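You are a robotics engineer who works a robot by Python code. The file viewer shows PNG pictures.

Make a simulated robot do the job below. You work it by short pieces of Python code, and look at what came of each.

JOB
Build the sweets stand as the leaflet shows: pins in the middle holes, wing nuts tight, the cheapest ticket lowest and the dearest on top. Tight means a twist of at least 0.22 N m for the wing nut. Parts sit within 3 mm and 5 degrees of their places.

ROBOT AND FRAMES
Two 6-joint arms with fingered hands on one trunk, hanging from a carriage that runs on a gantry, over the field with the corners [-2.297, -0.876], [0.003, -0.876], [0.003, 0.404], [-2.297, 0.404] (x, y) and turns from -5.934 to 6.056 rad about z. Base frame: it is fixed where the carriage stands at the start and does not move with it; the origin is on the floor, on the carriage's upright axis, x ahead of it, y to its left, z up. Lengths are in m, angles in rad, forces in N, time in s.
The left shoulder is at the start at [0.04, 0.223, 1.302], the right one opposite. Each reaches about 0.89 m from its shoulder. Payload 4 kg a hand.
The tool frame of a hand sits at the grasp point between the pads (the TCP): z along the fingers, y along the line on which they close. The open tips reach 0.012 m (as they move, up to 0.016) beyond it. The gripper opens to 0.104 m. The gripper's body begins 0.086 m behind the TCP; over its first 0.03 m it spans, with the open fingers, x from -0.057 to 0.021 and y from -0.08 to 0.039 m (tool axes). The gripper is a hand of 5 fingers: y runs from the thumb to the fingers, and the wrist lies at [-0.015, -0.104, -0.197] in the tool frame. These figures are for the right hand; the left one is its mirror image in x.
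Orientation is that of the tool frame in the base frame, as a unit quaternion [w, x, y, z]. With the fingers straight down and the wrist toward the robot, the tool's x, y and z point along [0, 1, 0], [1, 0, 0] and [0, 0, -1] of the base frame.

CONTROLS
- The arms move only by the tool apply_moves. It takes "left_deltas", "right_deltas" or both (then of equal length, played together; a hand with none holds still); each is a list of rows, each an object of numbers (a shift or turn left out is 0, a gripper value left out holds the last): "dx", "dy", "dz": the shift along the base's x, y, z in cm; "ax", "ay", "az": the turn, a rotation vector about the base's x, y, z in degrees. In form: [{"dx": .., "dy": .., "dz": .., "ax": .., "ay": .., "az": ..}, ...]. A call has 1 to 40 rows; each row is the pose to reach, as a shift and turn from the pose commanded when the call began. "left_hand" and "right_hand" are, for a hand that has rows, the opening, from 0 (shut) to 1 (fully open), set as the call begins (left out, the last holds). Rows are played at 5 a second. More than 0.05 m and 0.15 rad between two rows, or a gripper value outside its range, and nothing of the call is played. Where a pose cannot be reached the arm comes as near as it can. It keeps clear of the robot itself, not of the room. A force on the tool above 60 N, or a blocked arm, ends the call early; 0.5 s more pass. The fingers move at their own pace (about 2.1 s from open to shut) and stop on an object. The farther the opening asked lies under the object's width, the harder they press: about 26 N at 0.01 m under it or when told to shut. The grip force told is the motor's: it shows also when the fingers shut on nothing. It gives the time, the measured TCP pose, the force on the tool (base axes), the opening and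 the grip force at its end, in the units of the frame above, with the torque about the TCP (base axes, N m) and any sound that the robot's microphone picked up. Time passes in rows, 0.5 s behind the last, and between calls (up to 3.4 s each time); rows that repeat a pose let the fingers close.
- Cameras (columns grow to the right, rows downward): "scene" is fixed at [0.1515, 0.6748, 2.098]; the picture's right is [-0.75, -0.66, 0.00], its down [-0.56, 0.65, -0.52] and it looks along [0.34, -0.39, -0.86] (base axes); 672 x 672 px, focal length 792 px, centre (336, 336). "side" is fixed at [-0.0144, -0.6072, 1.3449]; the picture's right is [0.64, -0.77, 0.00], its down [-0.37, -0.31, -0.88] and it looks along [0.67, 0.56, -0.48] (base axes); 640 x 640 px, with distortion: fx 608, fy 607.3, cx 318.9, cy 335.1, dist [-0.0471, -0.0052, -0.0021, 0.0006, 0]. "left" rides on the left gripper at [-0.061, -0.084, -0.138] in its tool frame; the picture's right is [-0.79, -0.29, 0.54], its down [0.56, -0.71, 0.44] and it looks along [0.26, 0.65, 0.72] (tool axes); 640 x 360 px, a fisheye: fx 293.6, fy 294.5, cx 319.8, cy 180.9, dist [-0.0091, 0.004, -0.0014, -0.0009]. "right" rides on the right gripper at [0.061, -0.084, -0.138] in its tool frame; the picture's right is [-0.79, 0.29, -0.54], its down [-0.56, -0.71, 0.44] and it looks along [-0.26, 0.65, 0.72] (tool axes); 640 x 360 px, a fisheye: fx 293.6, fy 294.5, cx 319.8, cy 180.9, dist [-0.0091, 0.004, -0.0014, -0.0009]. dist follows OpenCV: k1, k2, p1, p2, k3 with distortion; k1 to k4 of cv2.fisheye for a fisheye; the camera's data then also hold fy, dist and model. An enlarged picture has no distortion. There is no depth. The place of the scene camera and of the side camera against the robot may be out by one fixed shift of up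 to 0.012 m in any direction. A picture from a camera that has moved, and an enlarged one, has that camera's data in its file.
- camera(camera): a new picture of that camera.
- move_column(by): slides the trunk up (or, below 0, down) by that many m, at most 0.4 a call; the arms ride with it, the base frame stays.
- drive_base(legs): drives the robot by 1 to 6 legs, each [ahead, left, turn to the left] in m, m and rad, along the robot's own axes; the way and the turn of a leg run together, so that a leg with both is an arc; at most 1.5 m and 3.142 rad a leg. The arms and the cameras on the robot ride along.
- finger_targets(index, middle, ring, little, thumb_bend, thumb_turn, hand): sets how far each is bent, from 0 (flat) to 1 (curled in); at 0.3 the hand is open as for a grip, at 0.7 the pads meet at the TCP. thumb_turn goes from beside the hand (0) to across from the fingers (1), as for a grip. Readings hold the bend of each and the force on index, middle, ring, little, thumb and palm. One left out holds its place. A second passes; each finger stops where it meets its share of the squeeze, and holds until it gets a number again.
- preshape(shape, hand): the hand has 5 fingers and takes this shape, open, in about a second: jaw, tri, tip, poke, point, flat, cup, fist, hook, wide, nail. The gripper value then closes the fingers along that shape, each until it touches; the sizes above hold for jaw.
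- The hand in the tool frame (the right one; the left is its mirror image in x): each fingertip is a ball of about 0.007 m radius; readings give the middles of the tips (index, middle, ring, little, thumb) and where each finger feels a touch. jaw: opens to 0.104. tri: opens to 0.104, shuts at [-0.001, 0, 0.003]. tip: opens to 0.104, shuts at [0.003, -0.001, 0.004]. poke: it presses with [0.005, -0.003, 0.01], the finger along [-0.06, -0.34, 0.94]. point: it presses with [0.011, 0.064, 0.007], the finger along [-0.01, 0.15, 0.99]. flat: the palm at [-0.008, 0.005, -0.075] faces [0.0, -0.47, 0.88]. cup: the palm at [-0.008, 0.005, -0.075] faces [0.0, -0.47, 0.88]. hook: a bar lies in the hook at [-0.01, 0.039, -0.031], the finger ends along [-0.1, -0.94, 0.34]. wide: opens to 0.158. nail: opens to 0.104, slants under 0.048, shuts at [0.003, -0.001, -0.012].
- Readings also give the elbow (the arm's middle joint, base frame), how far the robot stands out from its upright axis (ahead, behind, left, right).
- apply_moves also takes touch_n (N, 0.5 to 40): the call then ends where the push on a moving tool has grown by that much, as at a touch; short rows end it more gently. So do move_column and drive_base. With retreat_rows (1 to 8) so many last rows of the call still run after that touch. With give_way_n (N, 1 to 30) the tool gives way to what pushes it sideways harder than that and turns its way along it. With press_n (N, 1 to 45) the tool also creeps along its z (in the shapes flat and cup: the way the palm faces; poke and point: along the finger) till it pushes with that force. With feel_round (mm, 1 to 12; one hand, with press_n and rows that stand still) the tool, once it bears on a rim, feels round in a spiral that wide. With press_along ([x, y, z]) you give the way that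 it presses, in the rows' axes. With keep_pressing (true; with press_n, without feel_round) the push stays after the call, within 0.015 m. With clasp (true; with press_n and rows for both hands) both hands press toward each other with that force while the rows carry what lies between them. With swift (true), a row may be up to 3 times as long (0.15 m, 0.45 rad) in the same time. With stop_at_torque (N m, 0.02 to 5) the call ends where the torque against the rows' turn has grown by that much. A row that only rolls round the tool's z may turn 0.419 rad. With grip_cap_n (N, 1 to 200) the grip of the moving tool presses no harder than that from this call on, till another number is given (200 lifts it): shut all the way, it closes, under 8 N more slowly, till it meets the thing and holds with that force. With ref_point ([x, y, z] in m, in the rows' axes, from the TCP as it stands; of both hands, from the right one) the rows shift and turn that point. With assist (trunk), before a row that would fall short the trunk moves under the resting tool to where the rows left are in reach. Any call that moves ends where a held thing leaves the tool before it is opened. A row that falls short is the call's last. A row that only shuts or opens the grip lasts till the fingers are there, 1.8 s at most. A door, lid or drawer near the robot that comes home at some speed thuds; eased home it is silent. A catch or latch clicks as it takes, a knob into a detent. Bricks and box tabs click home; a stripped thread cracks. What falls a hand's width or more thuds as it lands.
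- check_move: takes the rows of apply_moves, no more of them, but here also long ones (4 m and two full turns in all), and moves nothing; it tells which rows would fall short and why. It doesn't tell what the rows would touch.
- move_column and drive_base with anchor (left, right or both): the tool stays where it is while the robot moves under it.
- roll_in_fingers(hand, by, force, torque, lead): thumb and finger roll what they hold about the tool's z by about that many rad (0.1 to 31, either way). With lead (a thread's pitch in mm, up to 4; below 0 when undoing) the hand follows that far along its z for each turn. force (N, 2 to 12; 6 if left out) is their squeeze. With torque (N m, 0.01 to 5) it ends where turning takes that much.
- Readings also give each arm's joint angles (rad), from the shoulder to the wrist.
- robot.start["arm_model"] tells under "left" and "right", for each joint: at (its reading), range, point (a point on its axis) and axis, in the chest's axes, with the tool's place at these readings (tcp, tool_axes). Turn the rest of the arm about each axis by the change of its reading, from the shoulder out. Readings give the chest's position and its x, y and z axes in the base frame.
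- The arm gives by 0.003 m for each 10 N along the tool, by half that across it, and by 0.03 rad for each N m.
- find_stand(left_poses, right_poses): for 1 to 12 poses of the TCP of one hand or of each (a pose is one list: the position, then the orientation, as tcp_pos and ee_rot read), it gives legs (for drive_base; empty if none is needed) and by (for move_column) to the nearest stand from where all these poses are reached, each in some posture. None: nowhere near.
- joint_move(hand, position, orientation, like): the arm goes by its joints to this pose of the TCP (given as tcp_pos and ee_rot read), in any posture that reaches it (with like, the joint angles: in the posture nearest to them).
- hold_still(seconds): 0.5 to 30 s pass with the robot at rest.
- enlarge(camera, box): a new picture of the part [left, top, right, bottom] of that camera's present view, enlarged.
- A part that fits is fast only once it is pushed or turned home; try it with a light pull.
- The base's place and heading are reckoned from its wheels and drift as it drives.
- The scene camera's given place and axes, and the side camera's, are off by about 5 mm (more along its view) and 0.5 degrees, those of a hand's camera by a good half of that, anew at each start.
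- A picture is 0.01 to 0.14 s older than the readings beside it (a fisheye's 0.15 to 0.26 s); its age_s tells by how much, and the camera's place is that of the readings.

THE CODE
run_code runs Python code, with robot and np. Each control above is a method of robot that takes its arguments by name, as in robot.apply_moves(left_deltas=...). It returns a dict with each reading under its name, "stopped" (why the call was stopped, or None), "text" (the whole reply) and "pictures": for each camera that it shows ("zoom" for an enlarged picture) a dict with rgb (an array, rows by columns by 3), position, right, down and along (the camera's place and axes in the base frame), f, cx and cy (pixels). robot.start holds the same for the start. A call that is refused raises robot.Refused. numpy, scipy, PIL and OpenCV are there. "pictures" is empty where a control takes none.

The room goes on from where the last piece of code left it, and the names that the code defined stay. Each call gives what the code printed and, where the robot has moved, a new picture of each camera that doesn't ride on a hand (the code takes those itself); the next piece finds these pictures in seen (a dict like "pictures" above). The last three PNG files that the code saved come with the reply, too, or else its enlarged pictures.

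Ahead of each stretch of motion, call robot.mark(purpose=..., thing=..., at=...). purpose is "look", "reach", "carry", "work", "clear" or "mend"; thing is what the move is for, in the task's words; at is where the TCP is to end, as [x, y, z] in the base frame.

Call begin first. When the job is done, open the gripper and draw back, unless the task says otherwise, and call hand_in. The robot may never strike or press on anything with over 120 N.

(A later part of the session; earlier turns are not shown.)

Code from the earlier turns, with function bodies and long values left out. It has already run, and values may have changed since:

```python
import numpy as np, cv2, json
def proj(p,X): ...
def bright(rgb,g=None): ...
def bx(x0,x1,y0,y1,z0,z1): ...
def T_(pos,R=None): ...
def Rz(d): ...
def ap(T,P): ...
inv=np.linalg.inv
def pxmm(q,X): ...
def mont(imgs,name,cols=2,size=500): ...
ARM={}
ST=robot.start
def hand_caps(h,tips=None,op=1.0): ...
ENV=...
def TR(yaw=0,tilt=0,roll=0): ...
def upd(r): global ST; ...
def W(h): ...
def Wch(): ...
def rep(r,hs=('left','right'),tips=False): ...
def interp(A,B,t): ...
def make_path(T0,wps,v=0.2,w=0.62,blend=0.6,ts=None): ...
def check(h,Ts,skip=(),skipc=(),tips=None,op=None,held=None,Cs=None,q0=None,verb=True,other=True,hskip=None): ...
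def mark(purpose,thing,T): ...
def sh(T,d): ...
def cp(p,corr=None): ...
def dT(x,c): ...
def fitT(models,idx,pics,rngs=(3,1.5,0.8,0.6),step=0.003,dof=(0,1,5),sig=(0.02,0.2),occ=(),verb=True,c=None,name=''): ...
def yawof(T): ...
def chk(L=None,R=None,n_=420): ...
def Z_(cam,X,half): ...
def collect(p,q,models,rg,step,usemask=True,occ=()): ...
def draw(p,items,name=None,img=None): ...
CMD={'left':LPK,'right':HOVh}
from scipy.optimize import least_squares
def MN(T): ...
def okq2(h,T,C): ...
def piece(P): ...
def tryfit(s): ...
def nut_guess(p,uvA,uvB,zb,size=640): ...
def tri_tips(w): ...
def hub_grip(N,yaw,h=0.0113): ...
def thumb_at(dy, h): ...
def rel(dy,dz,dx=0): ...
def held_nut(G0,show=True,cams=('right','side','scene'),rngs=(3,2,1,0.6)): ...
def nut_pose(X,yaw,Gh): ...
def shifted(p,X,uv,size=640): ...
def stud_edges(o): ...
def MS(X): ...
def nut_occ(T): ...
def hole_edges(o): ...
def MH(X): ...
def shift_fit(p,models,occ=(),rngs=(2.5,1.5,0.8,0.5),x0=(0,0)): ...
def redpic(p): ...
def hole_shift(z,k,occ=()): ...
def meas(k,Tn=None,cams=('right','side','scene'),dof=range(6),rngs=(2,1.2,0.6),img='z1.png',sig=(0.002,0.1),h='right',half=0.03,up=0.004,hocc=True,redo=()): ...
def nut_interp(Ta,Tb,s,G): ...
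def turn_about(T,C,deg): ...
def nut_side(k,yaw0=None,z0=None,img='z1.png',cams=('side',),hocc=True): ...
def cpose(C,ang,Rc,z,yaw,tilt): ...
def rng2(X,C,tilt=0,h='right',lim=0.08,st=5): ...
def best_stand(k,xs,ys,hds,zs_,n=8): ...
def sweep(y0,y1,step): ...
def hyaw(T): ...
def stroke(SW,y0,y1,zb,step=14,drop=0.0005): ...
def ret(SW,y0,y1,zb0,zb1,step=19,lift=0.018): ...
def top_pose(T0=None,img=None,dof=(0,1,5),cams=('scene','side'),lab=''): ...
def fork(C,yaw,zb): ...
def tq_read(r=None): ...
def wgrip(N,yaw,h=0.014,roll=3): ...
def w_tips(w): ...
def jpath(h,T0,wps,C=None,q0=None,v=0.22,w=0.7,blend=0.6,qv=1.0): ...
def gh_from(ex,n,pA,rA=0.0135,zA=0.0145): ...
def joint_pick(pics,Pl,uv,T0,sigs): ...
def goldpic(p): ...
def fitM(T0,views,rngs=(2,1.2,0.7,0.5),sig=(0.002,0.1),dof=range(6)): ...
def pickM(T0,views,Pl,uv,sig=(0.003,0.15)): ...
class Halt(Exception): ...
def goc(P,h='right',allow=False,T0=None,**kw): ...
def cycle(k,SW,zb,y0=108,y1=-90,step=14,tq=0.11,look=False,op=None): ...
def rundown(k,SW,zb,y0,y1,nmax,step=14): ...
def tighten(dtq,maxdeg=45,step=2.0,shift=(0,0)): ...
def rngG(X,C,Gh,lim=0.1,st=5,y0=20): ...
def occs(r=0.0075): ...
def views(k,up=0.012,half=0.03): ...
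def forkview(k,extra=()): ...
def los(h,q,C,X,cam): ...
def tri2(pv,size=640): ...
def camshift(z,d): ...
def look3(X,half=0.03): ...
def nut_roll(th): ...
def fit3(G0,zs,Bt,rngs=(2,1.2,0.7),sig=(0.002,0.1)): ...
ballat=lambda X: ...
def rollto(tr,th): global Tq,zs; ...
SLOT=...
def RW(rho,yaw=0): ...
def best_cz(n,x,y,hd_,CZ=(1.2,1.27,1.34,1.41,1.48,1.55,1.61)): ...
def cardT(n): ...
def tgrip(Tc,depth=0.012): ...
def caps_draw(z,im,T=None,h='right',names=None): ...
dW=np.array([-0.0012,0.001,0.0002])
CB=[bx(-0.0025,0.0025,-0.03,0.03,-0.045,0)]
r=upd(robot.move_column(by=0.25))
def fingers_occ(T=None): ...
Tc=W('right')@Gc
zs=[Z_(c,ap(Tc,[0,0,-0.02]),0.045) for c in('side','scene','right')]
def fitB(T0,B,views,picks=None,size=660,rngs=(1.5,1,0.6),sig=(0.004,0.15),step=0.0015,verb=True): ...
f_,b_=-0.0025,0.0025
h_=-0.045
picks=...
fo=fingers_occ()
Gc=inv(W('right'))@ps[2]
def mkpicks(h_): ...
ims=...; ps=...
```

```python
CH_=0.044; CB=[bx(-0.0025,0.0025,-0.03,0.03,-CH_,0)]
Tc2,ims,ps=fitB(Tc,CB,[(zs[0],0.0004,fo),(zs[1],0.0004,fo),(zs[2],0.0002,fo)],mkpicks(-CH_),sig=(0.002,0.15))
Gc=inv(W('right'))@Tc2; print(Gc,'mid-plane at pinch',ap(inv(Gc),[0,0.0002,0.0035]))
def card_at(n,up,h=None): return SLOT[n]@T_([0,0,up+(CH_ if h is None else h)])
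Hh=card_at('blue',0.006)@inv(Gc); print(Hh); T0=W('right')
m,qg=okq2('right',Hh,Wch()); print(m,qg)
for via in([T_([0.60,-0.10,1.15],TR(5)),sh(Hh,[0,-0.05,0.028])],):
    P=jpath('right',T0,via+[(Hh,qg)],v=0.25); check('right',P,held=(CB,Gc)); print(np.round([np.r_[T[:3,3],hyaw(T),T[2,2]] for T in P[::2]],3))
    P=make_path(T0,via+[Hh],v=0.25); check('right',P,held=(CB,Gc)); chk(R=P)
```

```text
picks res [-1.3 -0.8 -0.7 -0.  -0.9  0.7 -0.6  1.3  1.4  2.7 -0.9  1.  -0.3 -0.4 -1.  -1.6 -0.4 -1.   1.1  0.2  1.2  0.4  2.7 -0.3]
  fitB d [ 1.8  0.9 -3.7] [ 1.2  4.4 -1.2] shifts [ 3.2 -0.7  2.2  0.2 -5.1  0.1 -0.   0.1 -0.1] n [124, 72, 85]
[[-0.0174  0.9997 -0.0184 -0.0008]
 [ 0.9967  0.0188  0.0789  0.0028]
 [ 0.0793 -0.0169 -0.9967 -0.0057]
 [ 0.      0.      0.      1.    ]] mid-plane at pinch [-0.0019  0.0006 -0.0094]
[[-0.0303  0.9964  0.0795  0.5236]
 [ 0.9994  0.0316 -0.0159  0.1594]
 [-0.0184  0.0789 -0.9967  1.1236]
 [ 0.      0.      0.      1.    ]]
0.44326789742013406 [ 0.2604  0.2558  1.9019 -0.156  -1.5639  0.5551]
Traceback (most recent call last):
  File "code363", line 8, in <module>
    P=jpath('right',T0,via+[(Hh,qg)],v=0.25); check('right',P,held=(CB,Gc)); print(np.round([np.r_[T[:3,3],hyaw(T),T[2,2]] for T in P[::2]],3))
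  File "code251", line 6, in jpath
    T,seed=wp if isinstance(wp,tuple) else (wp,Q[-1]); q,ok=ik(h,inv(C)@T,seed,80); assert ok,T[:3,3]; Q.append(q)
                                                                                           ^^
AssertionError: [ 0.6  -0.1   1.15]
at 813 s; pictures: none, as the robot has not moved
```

```python
vd=np.array([0,0,0.015])-np.array([0.061,-0.084,-0.138]); vd/=np.linalg.norm(vd)
e=ap(inv(Gc),[0,0.0002,0.0035])[0]; s_=e/(Gc[:3,0]@vd); Gc[:3,3]+=vd*s_; print(s_,ap(inv(Gc),[0,0.0002,0.0035]))
Hh=card_at('blue',0.006)@inv(Gc); m,qg=okq2('right',Hh,Wch())
for via in([T_([0.66,-0.13,1.13],TR(10,5)),T_([0.59,0.05,1.155],TR(10,5)),sh(Hh,[0.003,-0.015,0.022])],[T_([0.68,-0.10,1.14],TR(5,5)),T_([0.60,0.07,1.155],TR(5,5)),sh(Hh,[0.003,-0.015,0.022])]):
    try:
        P=jpath('right',T0,via+[(Hh,qg)],v=0.25); check('right',P,held=(CB,Gc)); print(np.round([np.r_[T[:3,3],hyaw(T),T[2,2]] for T in P[::2]],3)); chk(R=P)
    except AssertionError as e: print('fail',e)
```

```text
-0.0035512640174804795 [ 0.     -0.0006 -0.0122]
  right 15 rows; margin 0.40 maxdq 0.18 clear (0.0246, 'red', 't0', 14) self (0.336, 'upper', 'upper', 0) held (0.0026, 'red', 14) q [ 0.26  0.26  1.89 -0.15 -1.55  0.56]
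[[ 0.664 -0.315  1.096  0.163 -0.998]
 [ 0.678 -0.266  1.117  2.806 -0.997]
 [ 0.672 -0.171  1.127  7.736 -0.997]
 [ 0.639 -0.079  1.117 11.448 -0.999]
 [ 0.607  0.007  1.127 11.78  -0.999]
 [ 0.574  0.079  1.14   7.96  -0.996]
 [ 0.539  0.136  1.13   3.044 -0.996]
 [ 0.526  0.158  1.121  1.736 -0.997]]
  check_move: every row is in reach
  right 15 rows; margin 0.39 maxdq 0.15 clear (0.0246, 'red', 't0', 14) self (0.336, 'upper', 'upper', 0) held (0.0026, 'red', 14) q [ 0.26  0.26  1.89 -0.15 -1.55  0.56]
[[ 0.663 -0.313  1.092  0.258 -0.999]
 [ 0.675 -0.257  1.098  2.641 -1.   ]
 [ 0.683 -0.167  1.116  4.754 -0.999]
 [ 0.669 -0.077  1.128  6.181 -0.998]
 [ 0.635  0.009  1.133  6.898 -0.998]
 [ 0.587  0.085  1.141  5.377 -0.997]
 [ 0.541  0.139  1.131  2.61  -0.996]
 [ 0.526  0.158  1.121  1.736 -0.997]]
  check_move: every row is in reach
at 813 s; pictures: scene, side
```

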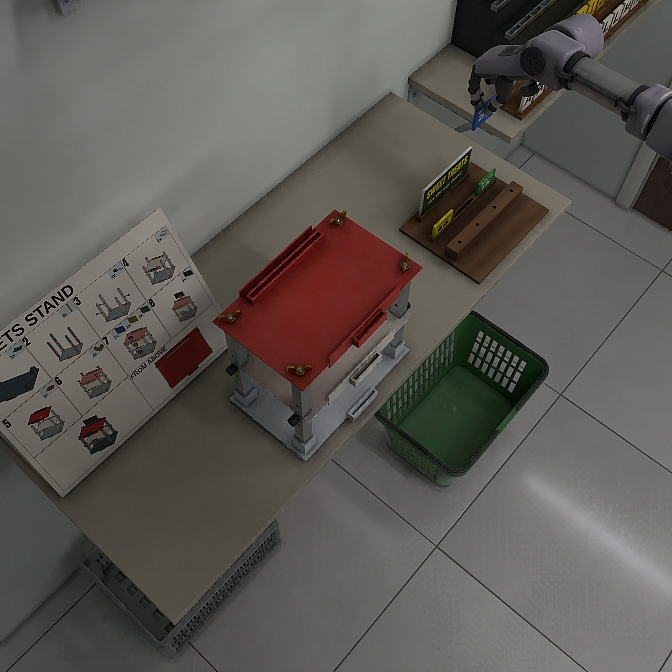

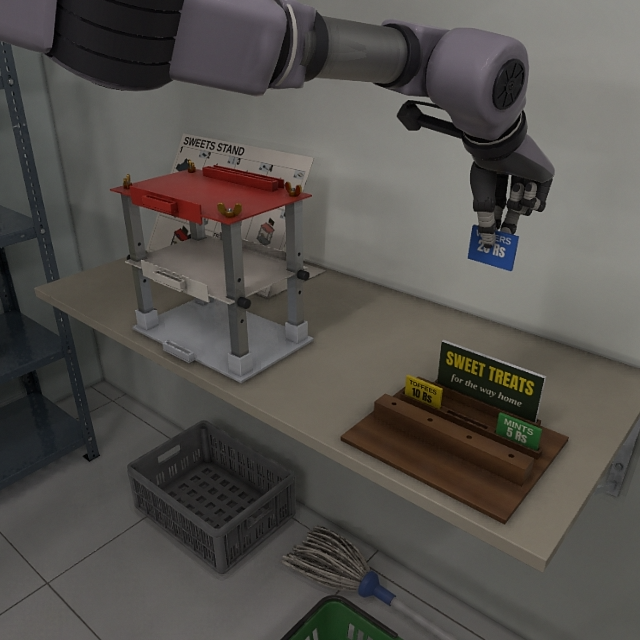

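```python
HB=ENV['red'][0][3:7]; REF={c:Z_(c,SLOT['blue'][:3,3]+[0,0,0.005],0.045) for c in('side','scene')}
Hh=card_at('blue',0.008)@inv(Gc); m,qg=okq2('right',Hh,Wch())
via=[T_([0.68,-0.10,1.15],TR(5,5)),T_([0.60,0.07,1.17],TR(5,5)),sh(Hh,[-0.001,-0.008,0.03])]
P=jpath('right',T0,via+[(Hh,qg)],v=0.25); check('right',P,held=(CB,Gc)); assert chk(R=P)
mark('carry','ticket 20 Rs',card_at('blue',-0.0125)@inv(Gc)); r=goc(P,T0=T0,tips=True)
Tc=W('right')@Gc; X=SLOT['blue'][:3,3]+[0,0,0.015]
zs=[Z_(c,X,0.048) for c in('side','scene','right')]
mont([draw(z,[(CB,Tc),(ENV['red'][0][1:2]+HB,ENV['red'][1])]) for z in zs]+[draw(REF[c],[(ENV['red'][0][1:2]+HB,ENV['red'][1])]) for c in REF],'z1.png',3,660)
```

```text
right 15 rows; margin 0.39 maxdq 0.15 clear (0.0265, 'red', 't0', 14) self (0.336, 'upper', 'upper', 0) held (0.003, 'red', 14) q [ 0.26  0.26  1.9  -0.15 -1.56  0.56]
  check_move: every row is in reach
t 815.9 stopped: None
  right [0.525  0.16   1.1234] F [-0.3, 0.6, -0.6] M [-0.04, 0.05, 0.01] w 0.0019 grip 8.6 tri ff [4.2, 3.6, 0.1, 0.0, 7.8, 0.1]
   tips [[0.0061, 0.0078, 0.0038], [-0.01, 0.0068, 0.0024], [-0.0273, -0.0044, -0.0648], [-0.0424, -0.0063, -0.0701], [0.0002, -0.0074, 0.0035]] bend [0.7, 0.7, 1.0, 1.0, 0.71, 1.0]
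   right_touch: [[0.0064, 0.0024, 0.003], [-0.0098, 0.0024, 0.003], -, -, [0.0008, -0.0016, 0.0028]] | right joints allow a turn about the tool's z of: [1.222, -2.094]
at 816 s; pictures: scene, side, z1.png
```

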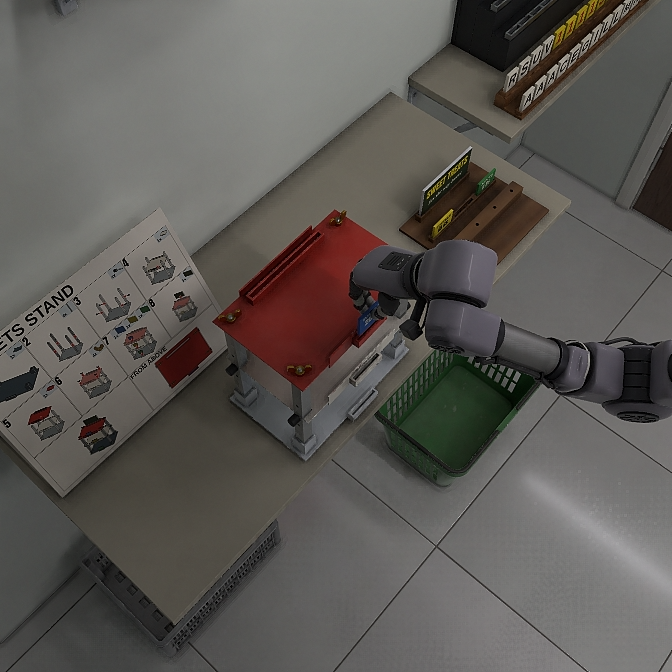

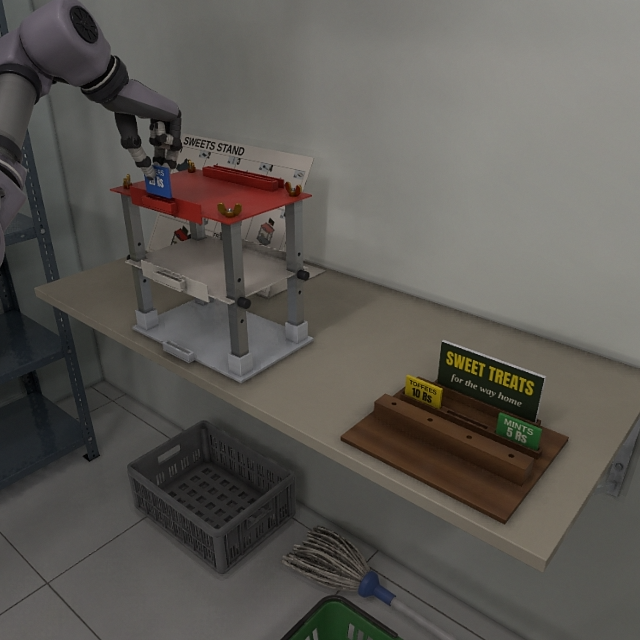

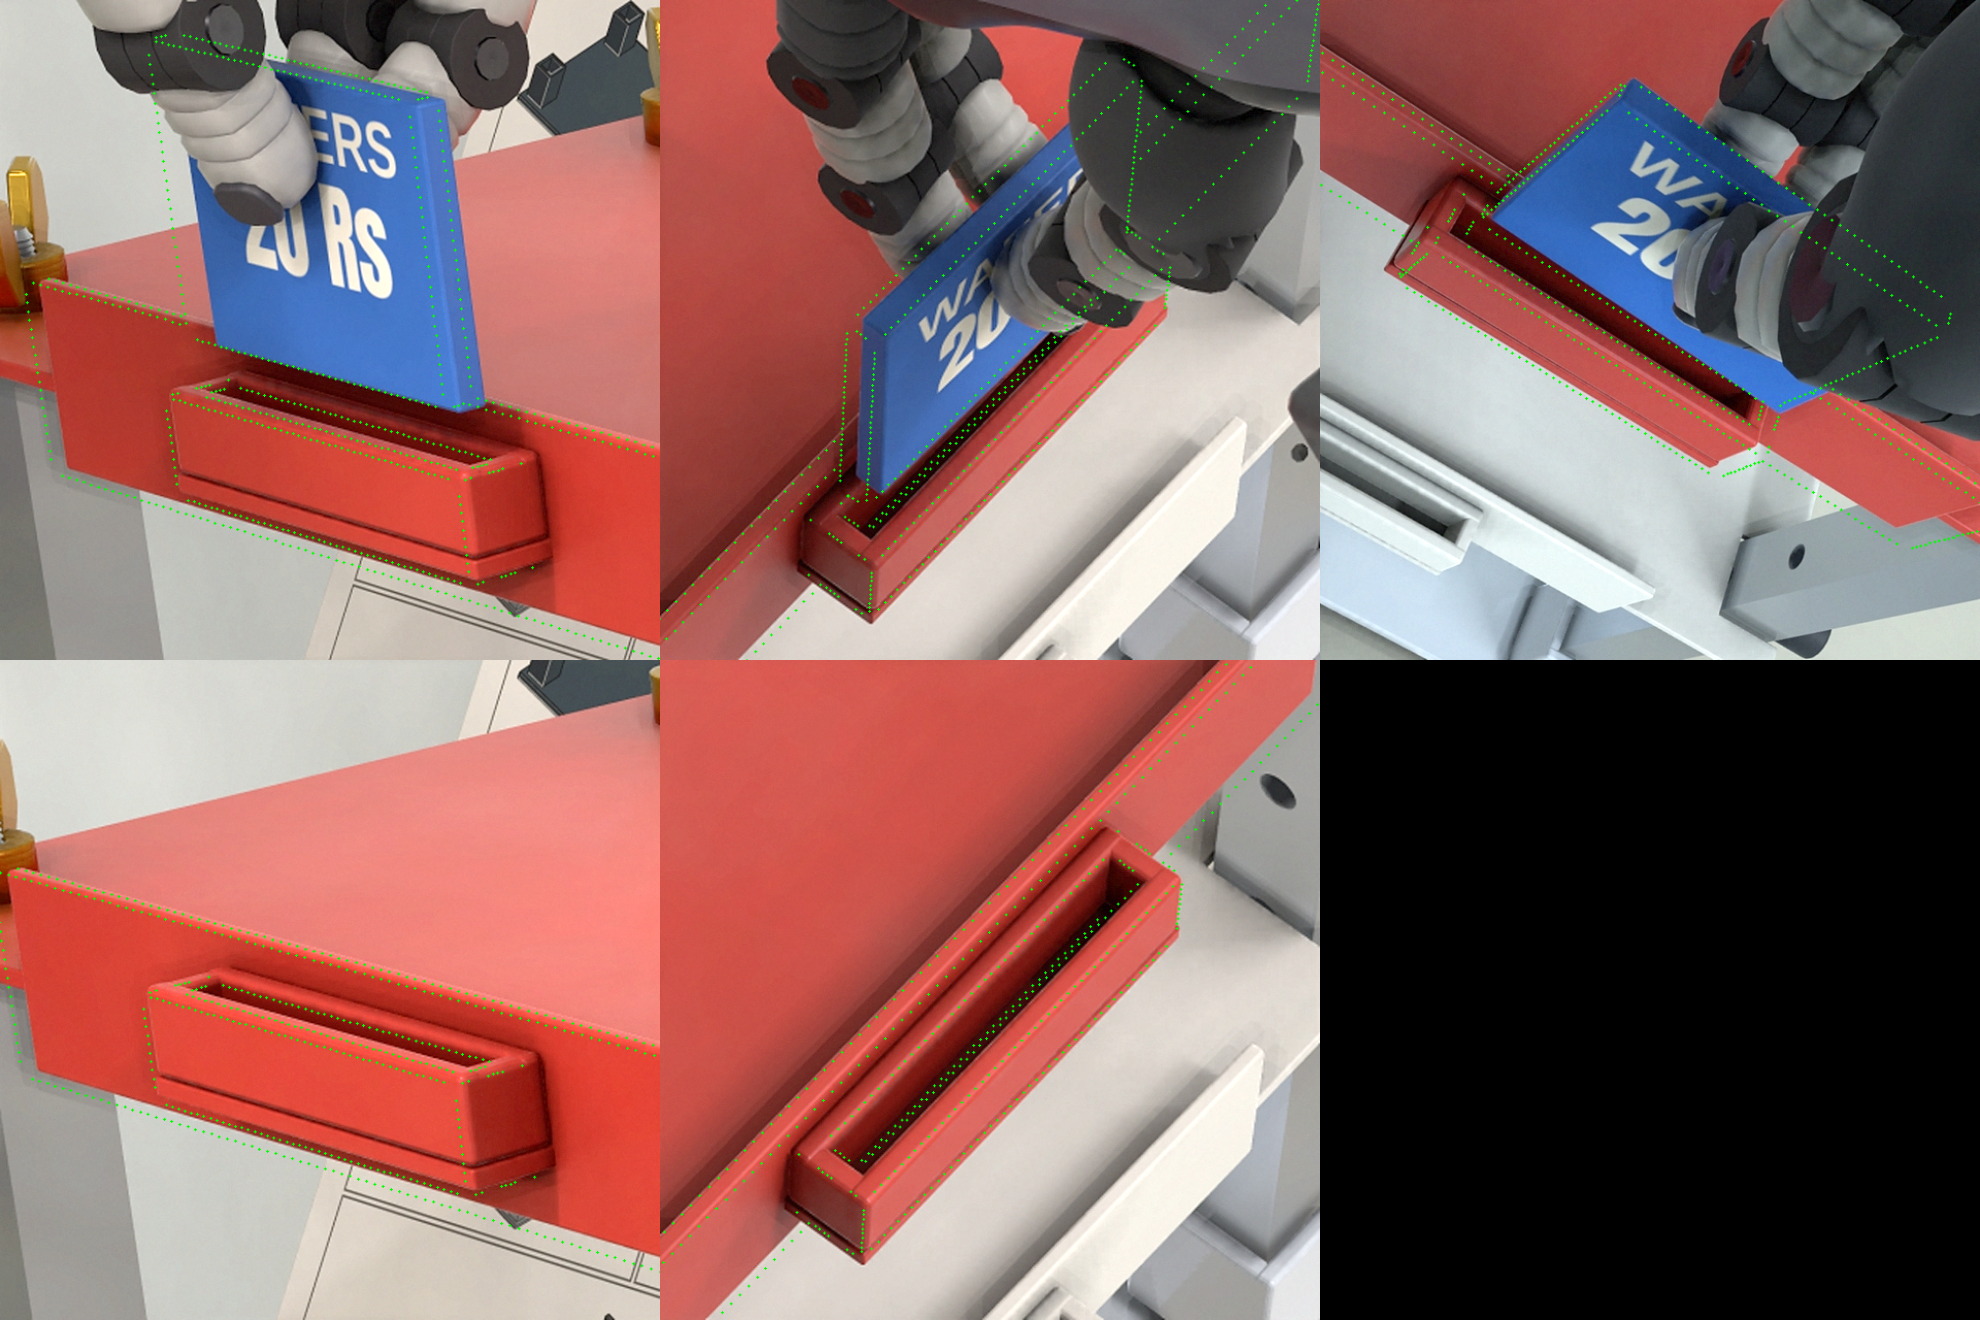

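```python
def ends(n,cams=('side','scene','right'),half=0.015,up=0.004,hl=0.03):
    return {(c,s):Z_(c,ap(SLOT[n],[0,s*hl,up]),half) for c in cams for s in(1,-1)}
E_=ends('blue')
mont([bright(E_[c,s]['rgb']) for s in(1,-1) for c in('side','scene','right')],'z1.png',3,600)
```

```text
at 816 s; pictures: z1.png
```

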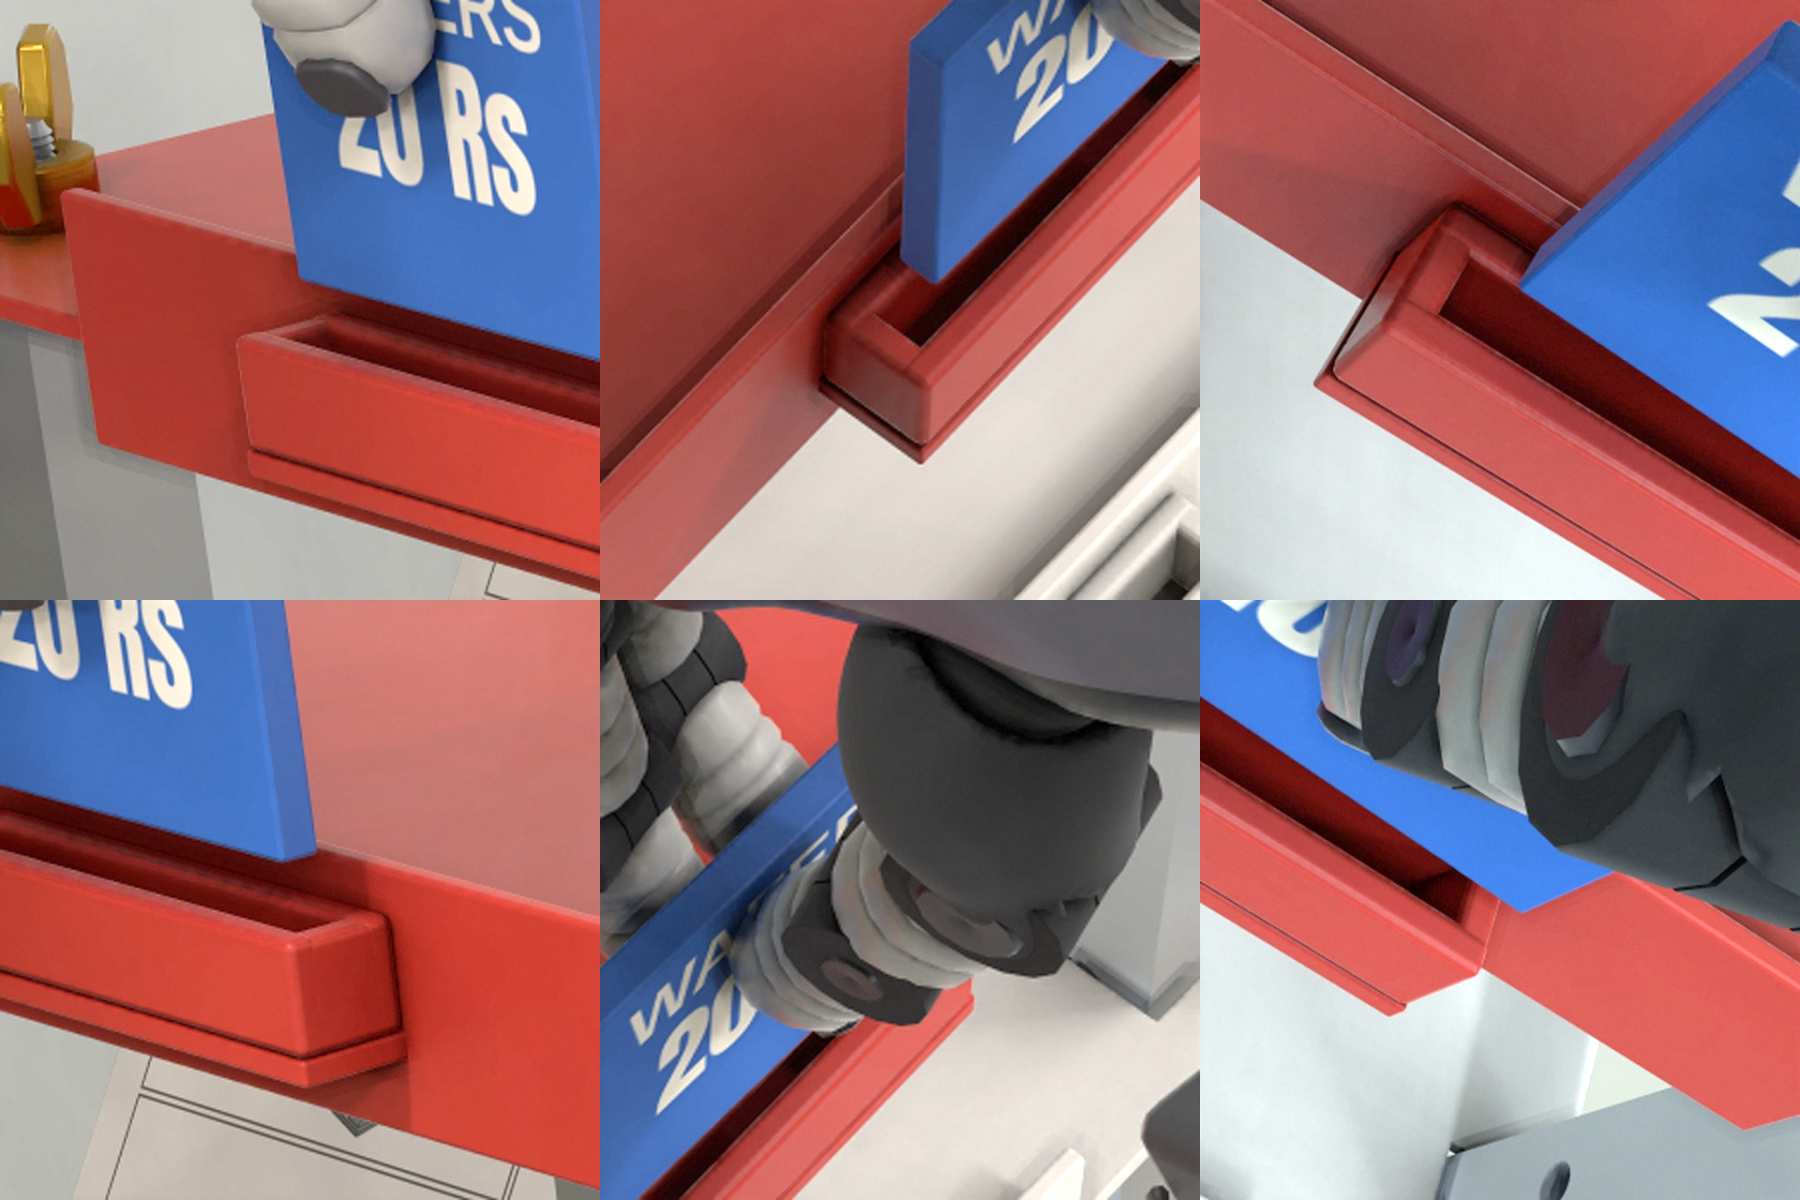

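```python
def relfit(n,Tc,obs,a0=0.0032,b0=0.031,hh=None,w=0.03,t=0.0025,sigc=(0.004,0.04),size=600,verb=True):
    """obs: (pic, 'S' or 'C', (sx,sy,sz), uv[,size]); sx -1 front, sy +1 left, sz 0 top / 1 bottom (card)"""
    hh=CH_ if hh is None else hh; cams=sorted({o[0]['cam'] for o in obs}); S0=SLOT[n]; Qs=[cp(o[0]) for o in obs]
    sg=np.r_[[sigc[0]]*3,[sigc[1]]*3,0.008,0.0004,0.0005,np.concatenate([[0.003 if c in ARM else 0.001]*3 for c in cams])]
    def un(x): return dT(x[:6],ap(Tc,[0,0,-hh/2]))@Tc,S0@T_([0,0,0],Rz(np.degrees(x[6]))),a0+x[7],b0+x[8]
    def f(x):
        C_,S_,a,b=un(x); out=[]
        for o,q in zip(obs,Qs):
            p,kind,s,uv=o[:4]; sz=o[4] if len(o)>4 else size; i=cams.index(p['cam'])
            X=ap(S_,[s[0]*a,s[1]*b,0]) if kind=='S' else ap(C_,[s[0]*t,s[1]*w,-s[2]*hh])
            k_=p['rgb'].shape[0]/sz; out.append((proj(q,X+x[9+3*i:12+3*i])[0]-np.array(uv)*k_)/pxmm(q,X)/0.2)
        return np.r_[np.concatenate(out),x/sg]
    s=least_squares(f,np.zeros(len(sg)),x_scale=sg,loss='soft_l1',f_scale=1.5); C_,S_,a,b=un(s.x); R=inv(S_)@C_
    cov=np.linalg.inv(s.jac.T@s.jac)
    if verb:
        print('  res',np.round(s.fun[:2*len(obs)]*0.2,1)); print('  slot %.1f x %.1f yaw %+.2f'%(2000*a,2000*b,np.degrees(s.x[6])),dict(zip(cams,np.round(s.x[9:].reshape(-1,3)*1000,1).tolist())))
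        print('  card bottom in slot frame: left',np.round(ap(R,[0,w,-hh])*1000,2),'right',np.round(ap(R,[0,-w,-hh])*1000,2),'lean %.1f'%np.degrees(np.arcsin(R[0,2])),'sd',np.round(np.sqrt(np.diag(cov))[:3]*1000,2))
    return C_,S_
obs=[(E_['side',1],'S',(1,1),(328,322)),(E_['side',1],'S',(-1,1),(288,337)),(E_['side',1],'C',(-1,1,1),(300,279)),
 (E_['scene',1],'S',(-1,1),(322,347)),(E_['scene',1],'S',(1,1),(273,315)),(E_['scene',1],'C',(-1,1,1),(335,285)),(E_['scene',1],'C',(1,1,1),(300,260)),(E_['scene',1],'C',(-1,1,0),(343,65)),(E_['scene',1],'C',(1,1,0),(310,39)),
 (E_['right',1],'S',(-1,1),(241,312)),(E_['right',1],'S',(1,1),(270,256)),(E_['right',1],'C',(-1,1,1),(319,287)),(E_['right',1],'C',(1,1,1),(338,246)),
 (E_['side',-1],'S',(-1,-1),(297,331)),(E_['side',-1],'S',(1,-1),(346,316)),(E_['side',-1],'C',(-1,-1,1),(281,263)),(E_['side',-1],'C',(1,-1,1),(317,253)),
 (E_['right',-1],'S',(-1,-1),(260,323)),(E_['right',-1],'C',(-1,-1,1),(324,313)),
 (REF['scene'],'S',(-1,-1),(488,224),660),(REF['scene'],'S',(1,-1),(453,197),660),(zs[0],'C',(1,-1,0),(445,97),660)]
Cf,Sf=relfit('blue',Tc,obs)
```

```text
  res [ 0.2  0.3 -0.5 -0.   0.1 -0.3 -0.   0.1  0.2 -0.1 -0.   0.1 -0.1 -0.2  0.2  0.3 -0.2 -0.  -0.  -0.1  0.3 -0.2 -0.5  0.3  0.2 -0.  -0.1  0.1 -0.4  0.3  0.
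 -0.1  0.3 -0.1  0.2 -0.2 -0.5  0.7  0.  -0.3 -0.1  0.   0.2 -0. ]
  slot 6.3 x 62.1 yaw +0.28 {'right': [0.7, 2.3, 0.4], 'scene': [-0.9, 0.1, -0.4], 'side': [1.0, -0.2, 0.7]}
  card bottom in slot frame: left [ 0.5  27.69  7.16] right [ -2.28 -32.24   8.23] lean -0.3 sd [0.15 0.14 0.16]
at 816 s; pictures: none, as the robot has not moved
```

```python
Dc=Sf@T_([0,0,0.0025+CH_])@inv(Cf); T0=CMD['right']; T1=Dc@T0
P=[interp(T0,T1,s) for s in(0.3,0.75,1.0)]
mark('carry','ticket 20 Rs',sh(T1,[0,0,-0.015])); r=goc(P)
Tc=Dc@Cf; E_=ends('blue')
def dots(z,C_,S_,size=600,hh=None,w=0.03,t=0.0025,a=0.00315,b=0.031,d=(0,0,0)):
    im=np.ascontiguousarray(bright(z['rgb'])); q=cp(z); hh=CH_ if hh is None else hh
    for X in ap(S_,[[sx*a,sy*b,0] for sx in(1,-1) for sy in(1,-1)]): c=proj(q,X+d)[0]; cv2.circle(im,(int(round(c[0])),int(round(c[1]))),2,(0,255,0),-1)
    for X in ap(C_,[[sx*t,sy*w,-hh] for sx in(1,-1) for sy in(1,-1)]): c=proj(q,X+d)[0]; cv2.circle(im,(int(round(c[0])),int(round(c[1]))),2,(255,255,0),-1)
    return im
dd={'right':np.array([0.7,2.3,0.4])/1000,'scene':np.array([-0.9,0.1,-0.4])/1000,'side':np.array([1.0,-0.2,0.7])/1000}
mont([dots(E_[c,s],Tc,Sf,d=dd[c]) for s in(1,-1) for c in('side','scene','right')],'z1.png',3,600)
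```

```text
t 816.9 stopped: None
  right [0.5254 0.1614 1.1186] F [0.1, -0.3, 0.1] M [0.03, 0.02, -0.02] w 0.0019 grip 8.8 tri ff [4.3, 3.7, 0.0, 0.1, 7.8, 0.1]
   right_touch: [[0.0055, 0.0031, 0.0028], [-0.0099, 0.0016, 0.0035], -, -, [0.0002, -0.0022, 0.0033]] | right joints allow a turn about the tool's z of: [1.222, -2.094]
at 817 s; pictures: scene, side, z1.png
```

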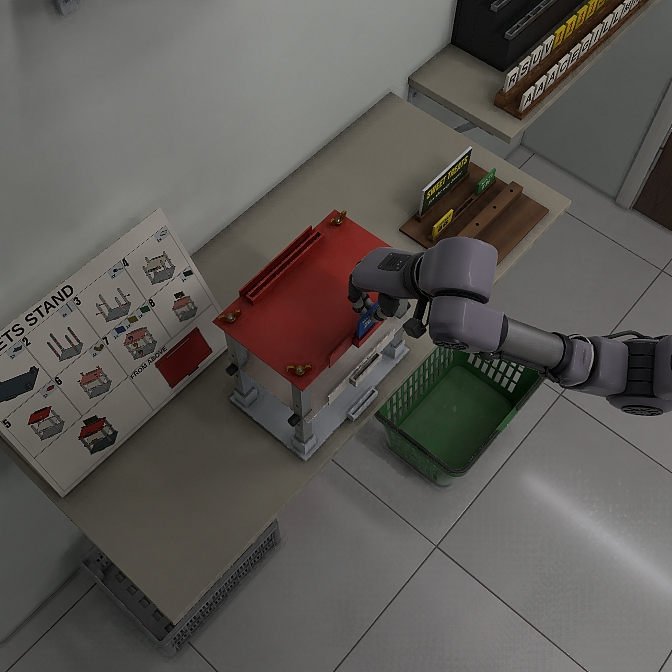

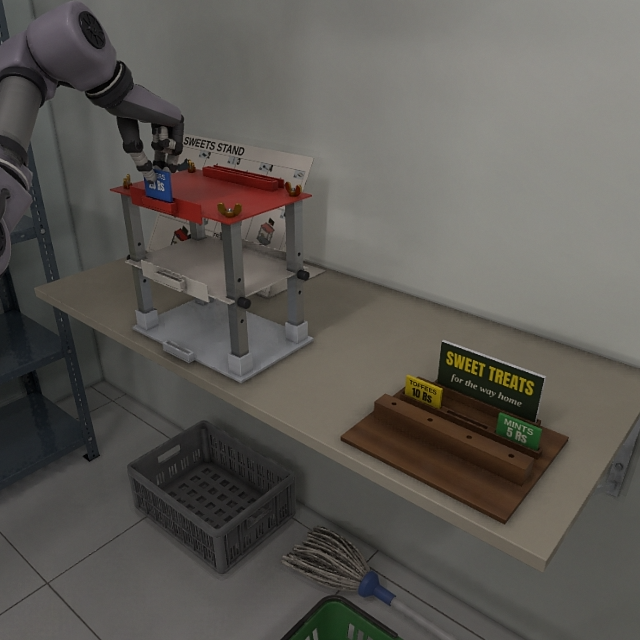

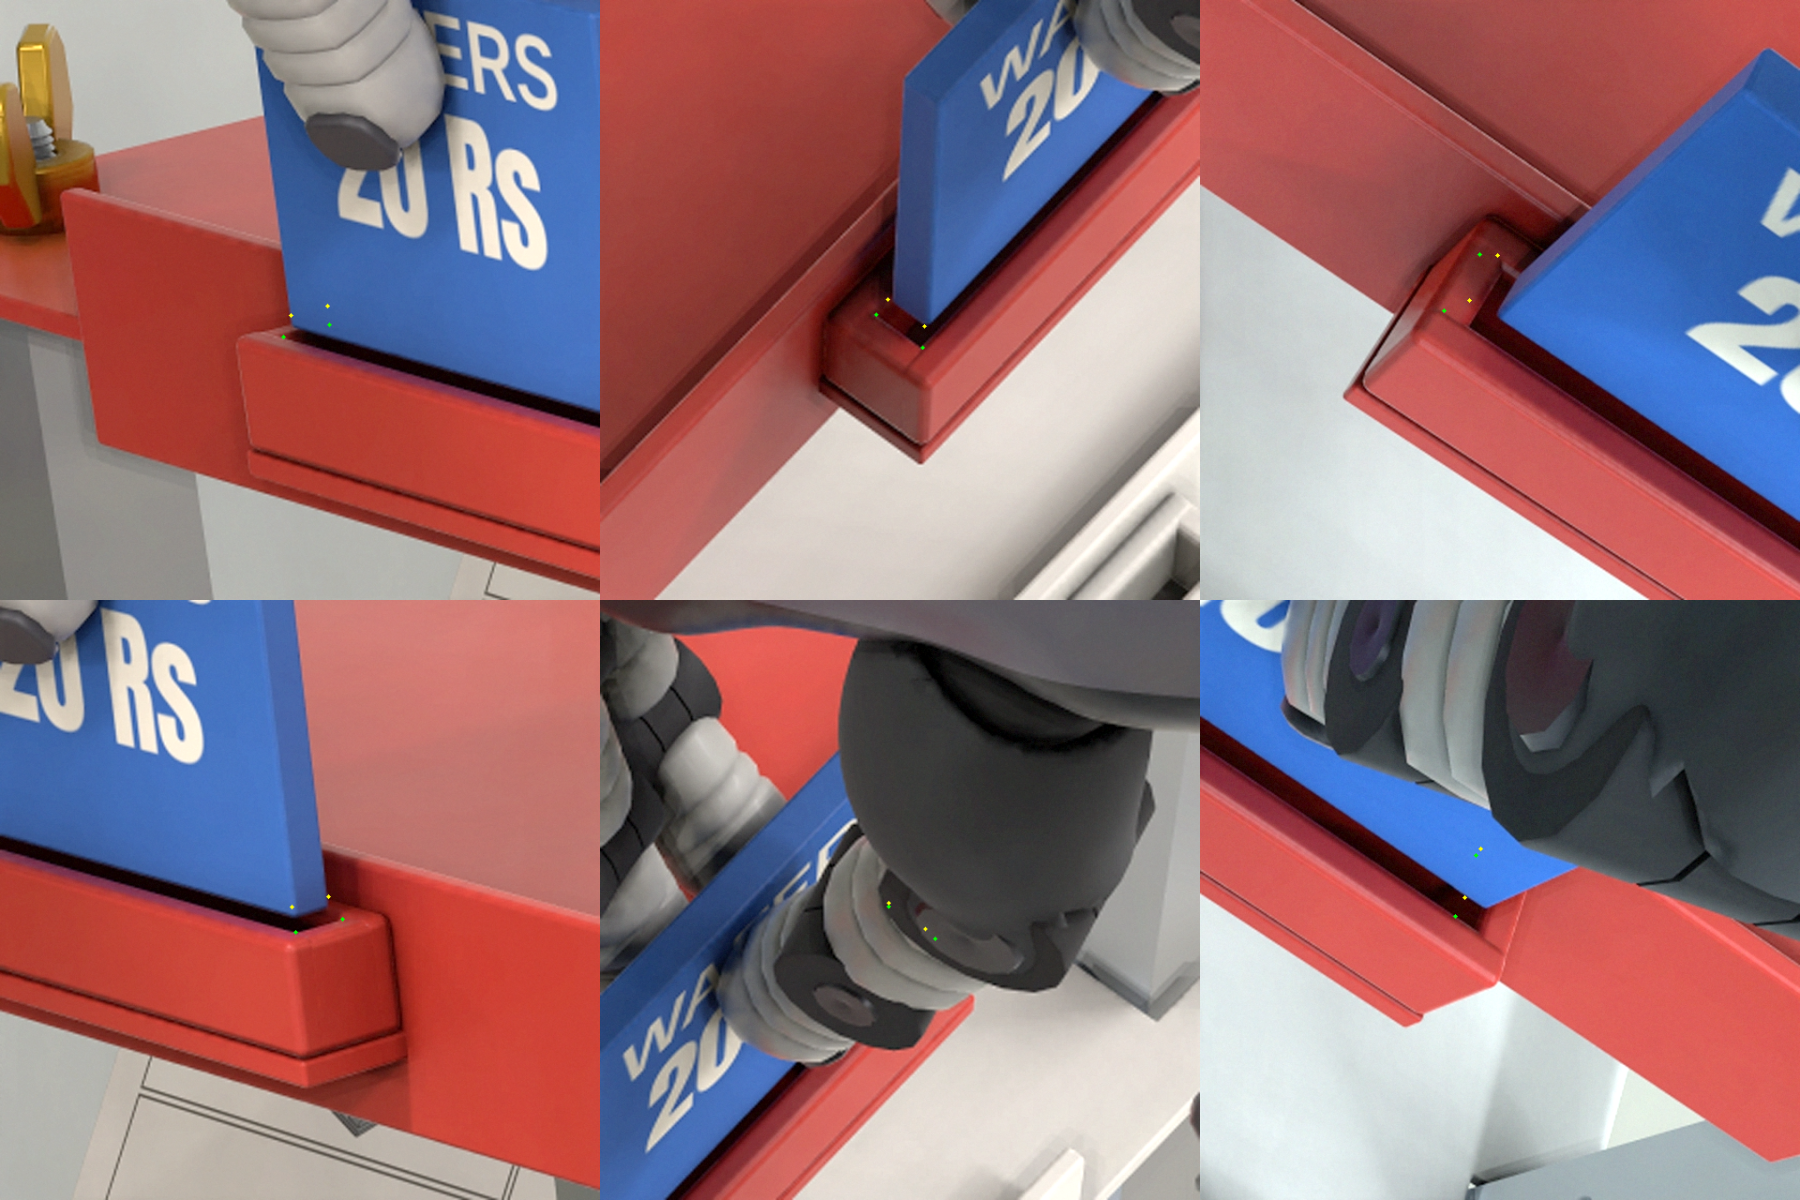

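```python
obs=[(E_['side',1],'S',(-1,1),(288,337)),(E_['side',1],'C',(-1,1,1),(293,327)),
 (E_['scene',1],'S',(-1,1),(322,347)),(E_['scene',1],'S',(1,1),(274,315)),(E_['scene',1],'C',(-1,1,1),(330,325)),(E_['scene',1],'C',(1,1,1),(293,299)),(E_['scene',1],'C',(-1,1,0),(337,103)),(E_['scene',1],'C',(1,1,0),(304,76)),
 (E_['right',1],'S',(-1,1),(270,325)),(E_['right',1],'S',(1,1),(302,262)),(E_['right',1],'C',(-1,1,1),(300,316)),(E_['right',1],'C',(1,1,1),(322,273)),
 (E_['side',-1],'S',(-1,-1),(297,331)),(E_['side',-1],'S',(1,-1),(346,316)),(E_['side',-1],'C',(-1,-1,1),(292,317)),(E_['side',-1],'C',(1,-1,1),(329,306)),
 (E_['right',-1],'S',(-1,-1),(281,333)),(E_['right',-1],'C',(-1,-1,1),(285,308)),
 (REF['scene'],'S',(-1,-1),(488,224),660),(REF['scene'],'S',(1,-1),(453,197),660)]
Cf,Sf=relfit('blue',Tc,obs,sigc=(0.002,0.015))
R=inv(Sf)@Cf; eL,eR=ap(R,[0,.03,-CH_]),ap(R,[0,-.03,-CH_])
assert max(abs(eL[0]),abs(eR[0]))<0.0009 and abs(eL[1]+eR[1])/2<0.0012
mid=(eL+eR)/2; T0=CMD['right']; d=-Sf[:3,:3]@[mid[0],mid[1],0]
P=[sh(T0,d+[0,0,-z]) for z in (0.0003,0.002,0.0045,0.0075,0.0105,0.0125,0.014,0.0152)]
mark('carry','ticket 20 Rs',P[-1]); r=goc(P,allow=True,touch_n=2.0,tips=True); print('went down',(T0[2,3]-W('right')[2,3])*1000)
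zs=[Z_(c,SLOT['blue'][:3,3]+[0,0,0.01],0.048) for c in('side','scene','right')]
mont([draw(z,[(CB,card_at('blue',-0.0125))]) for z in zs],'z1.png',3,660)
```

```text
res [-0.4  0.   0.1 -0.4  0.   0.1  0.1 -0.2 -0.2  0.2 -0.2  0.2  0.3 -0.  -0.2 -0.  -0.  -0.4  0.3  0.  -0.4  0.2  0.1  0.  -0.   0.2 -0.2  0.3  0.1 -0.1  0.1
 -0.  -0.1 -0.5  0.1  0.7  0.2 -0.3 -0.  -0.1]
  slot 6.5 x 62.1 yaw +0.18 {'right': [0.8, 0.1, 1.3], 'scene': [-0.8, -0.1, -0.7], 'side': [1.2, -0.3, 0.6]}
  card bottom in slot frame: left [-0.22 29.55  1.74] right [ -0.46 -30.45   1.65] lean 0.2 sd [0.18 0.14 0.18]
t 818.9 stopped: None
  right [0.5255 0.1608 1.1037] F [0.3, 0.2, 0.0] M [-0.03, 0.05, -0.05] w 0.0019 grip 9.4 tri ff [4.4, 3.6, 0.0, 0.1, 8.0, 0.0]
   tips [[0.0061, 0.0078, 0.0038], [-0.01, 0.0068, 0.0024], [-0.0273, -0.0044, -0.0648], [-0.0424, -0.0063, -0.0701], [0.0002, -0.0074, 0.0035]] bend [0.7, 0.7, 1.0, 1.0, 0.71, 1.0]
   right_touch: [[0.0064, 0.0033, 0.0031], [-0.0092, 0.0025, 0.0021], -, -, [-0.0002, -0.0019, 0.0027]] | right joints allow a turn about the tool's z of: [1.396, -2.094]
went down 13.932528270762967
at 819 s; pictures: scene, side, z1.png
```

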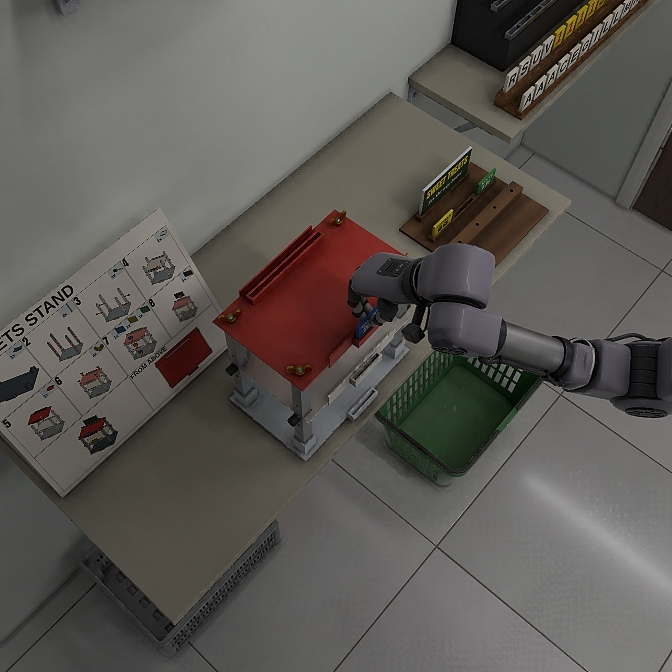

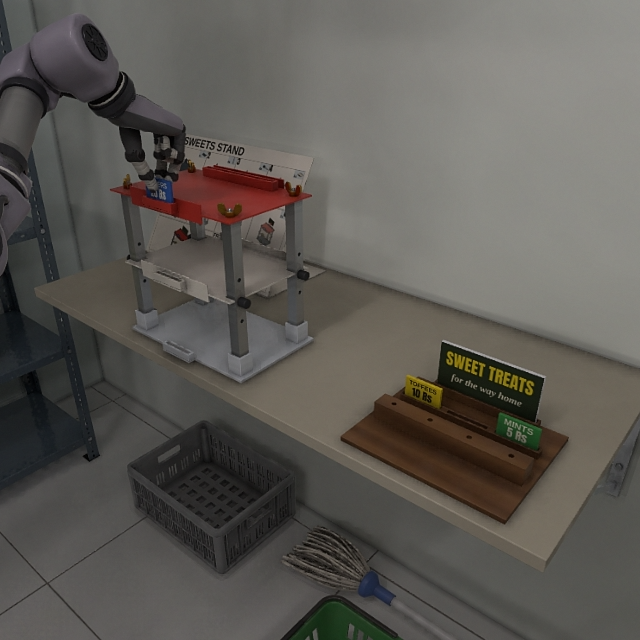

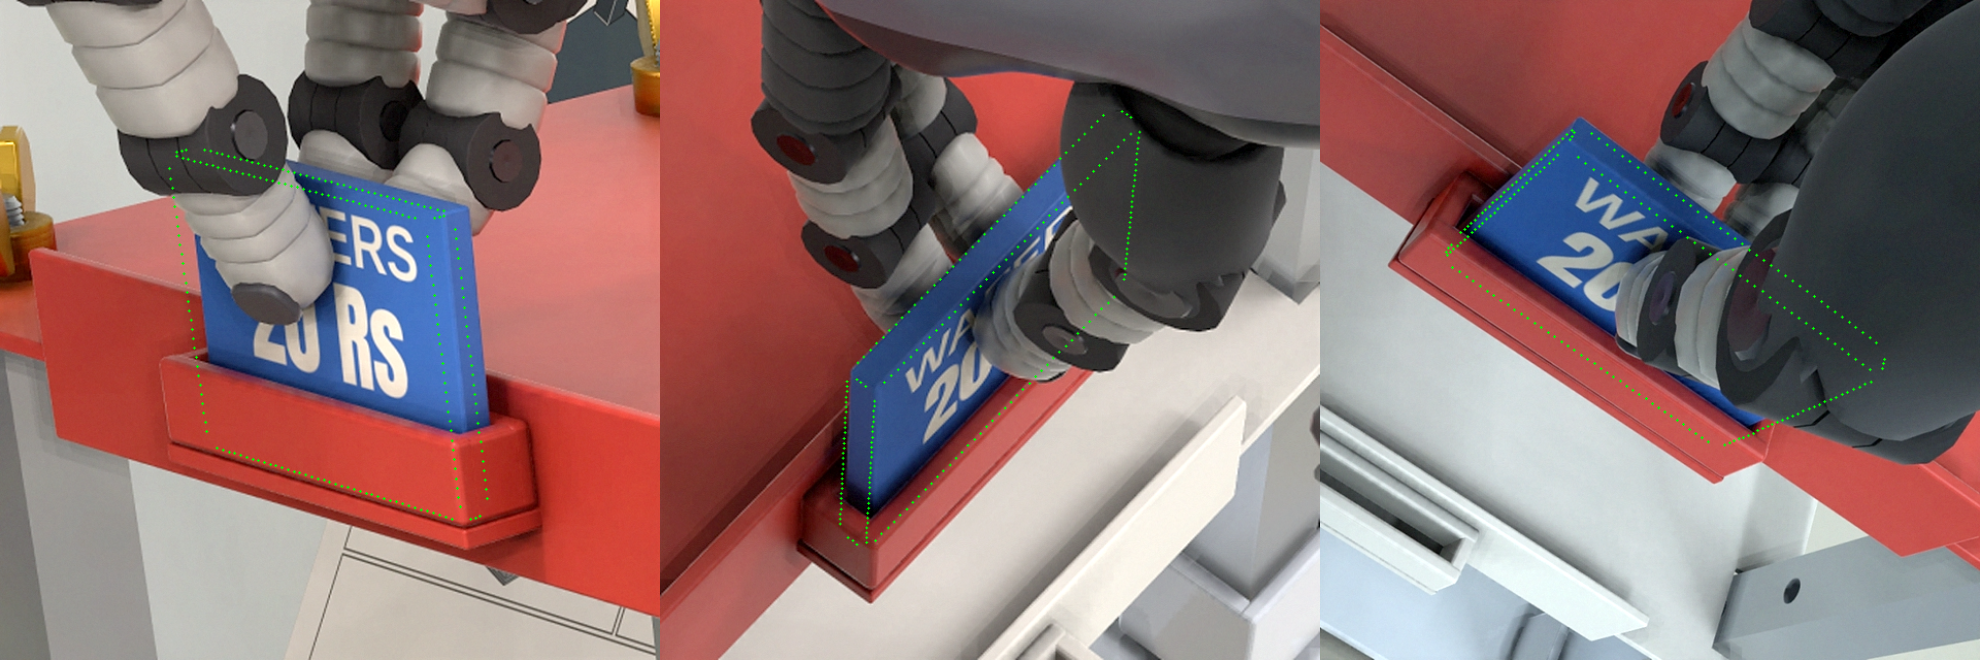

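```python
T0=CMD['right']; P=[T0,T0,sh(T0,[0,0,0.004]),sh(T0,[0,0,0.016]),sh(T0,[-0.003,0,0.032]),sh(T0,[-0.008,-0.004,0.04])]
mark('clear','ticket 20 Rs',P[-1]); r=goc(P,right_hand=0.22,allow=True,tips=True)
def seated(n,B=None,hh=None,cams=('side','scene'),dd=None,depth=0.0125,half=0.048,img='z1.png'):
    B=CB if B is None else B; hh=CH_ if hh is None else hh; T=card_at(n,-depth,hh); zs=[Z_(c,ap(T,[0,0,-hh/2]),half) for c in cams]
    if dd: zs=[camshift(z,dd[z['cam']]) for z in zs]
    occ=[([bx(-0.0075,0.0075,-B[0][1][1]-0.005,B[0][1][1]+0.005,-0.02,0.0005)],SLOT[n])]+fingers_occ()
    T2=fitT([(B,T)],[0],zs,rngs=(3,2,1,0.6),step=0.0015,dof=range(6),sig=(0.002,0.08),occ=occ,verb=False); R=inv(SLOT[n])@T2
    print(' ',n,'bottom middle in slot frame',np.round(ap(R,[0,0,-hh])*1000,1),'lean %.1f roll %.1f yaw %.1f'%(np.degrees(np.arcsin(R[0,2])),np.degrees(np.arcsin(R[1,2])),yawof(R)))
    if img: mont([draw(z,[(B,T2)]) for z in zs],img,len(zs),660)
    return T2
Tb=seated('blue',dd=dd); ENV['blue']=(CB,Tb)
```

```text
t 821.6 stopped: None
  right [0.5185 0.1562 1.144 ] F [0.0, 0.3, -0.8] M [0.02, -0.03, 0.01] w 0.0228 grip 0.0 tri ff [0.0, 0.0, 0.1, 0.1, 0.0, 0.0]
   tips [[0.0075, 0.0185, 0.0042], [-0.0102, 0.0176, 0.0043], [-0.025, -0.0072, -0.0546], [-0.0422, -0.0085, -0.0621], [-0.0001, -0.0181, 0.0031]] bend [0.61, 0.62, 0.95, 0.96, 0.61, 1.0]
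   right joints allow a turn about the tool's z of: [1.222, -2.094]
  blue bottom middle in slot frame [  0.3  -0.6 -12.8] lean 0.6 roll -0.2 yaw 0.4
at 822 s; pictures: scene, side, z1.png
```

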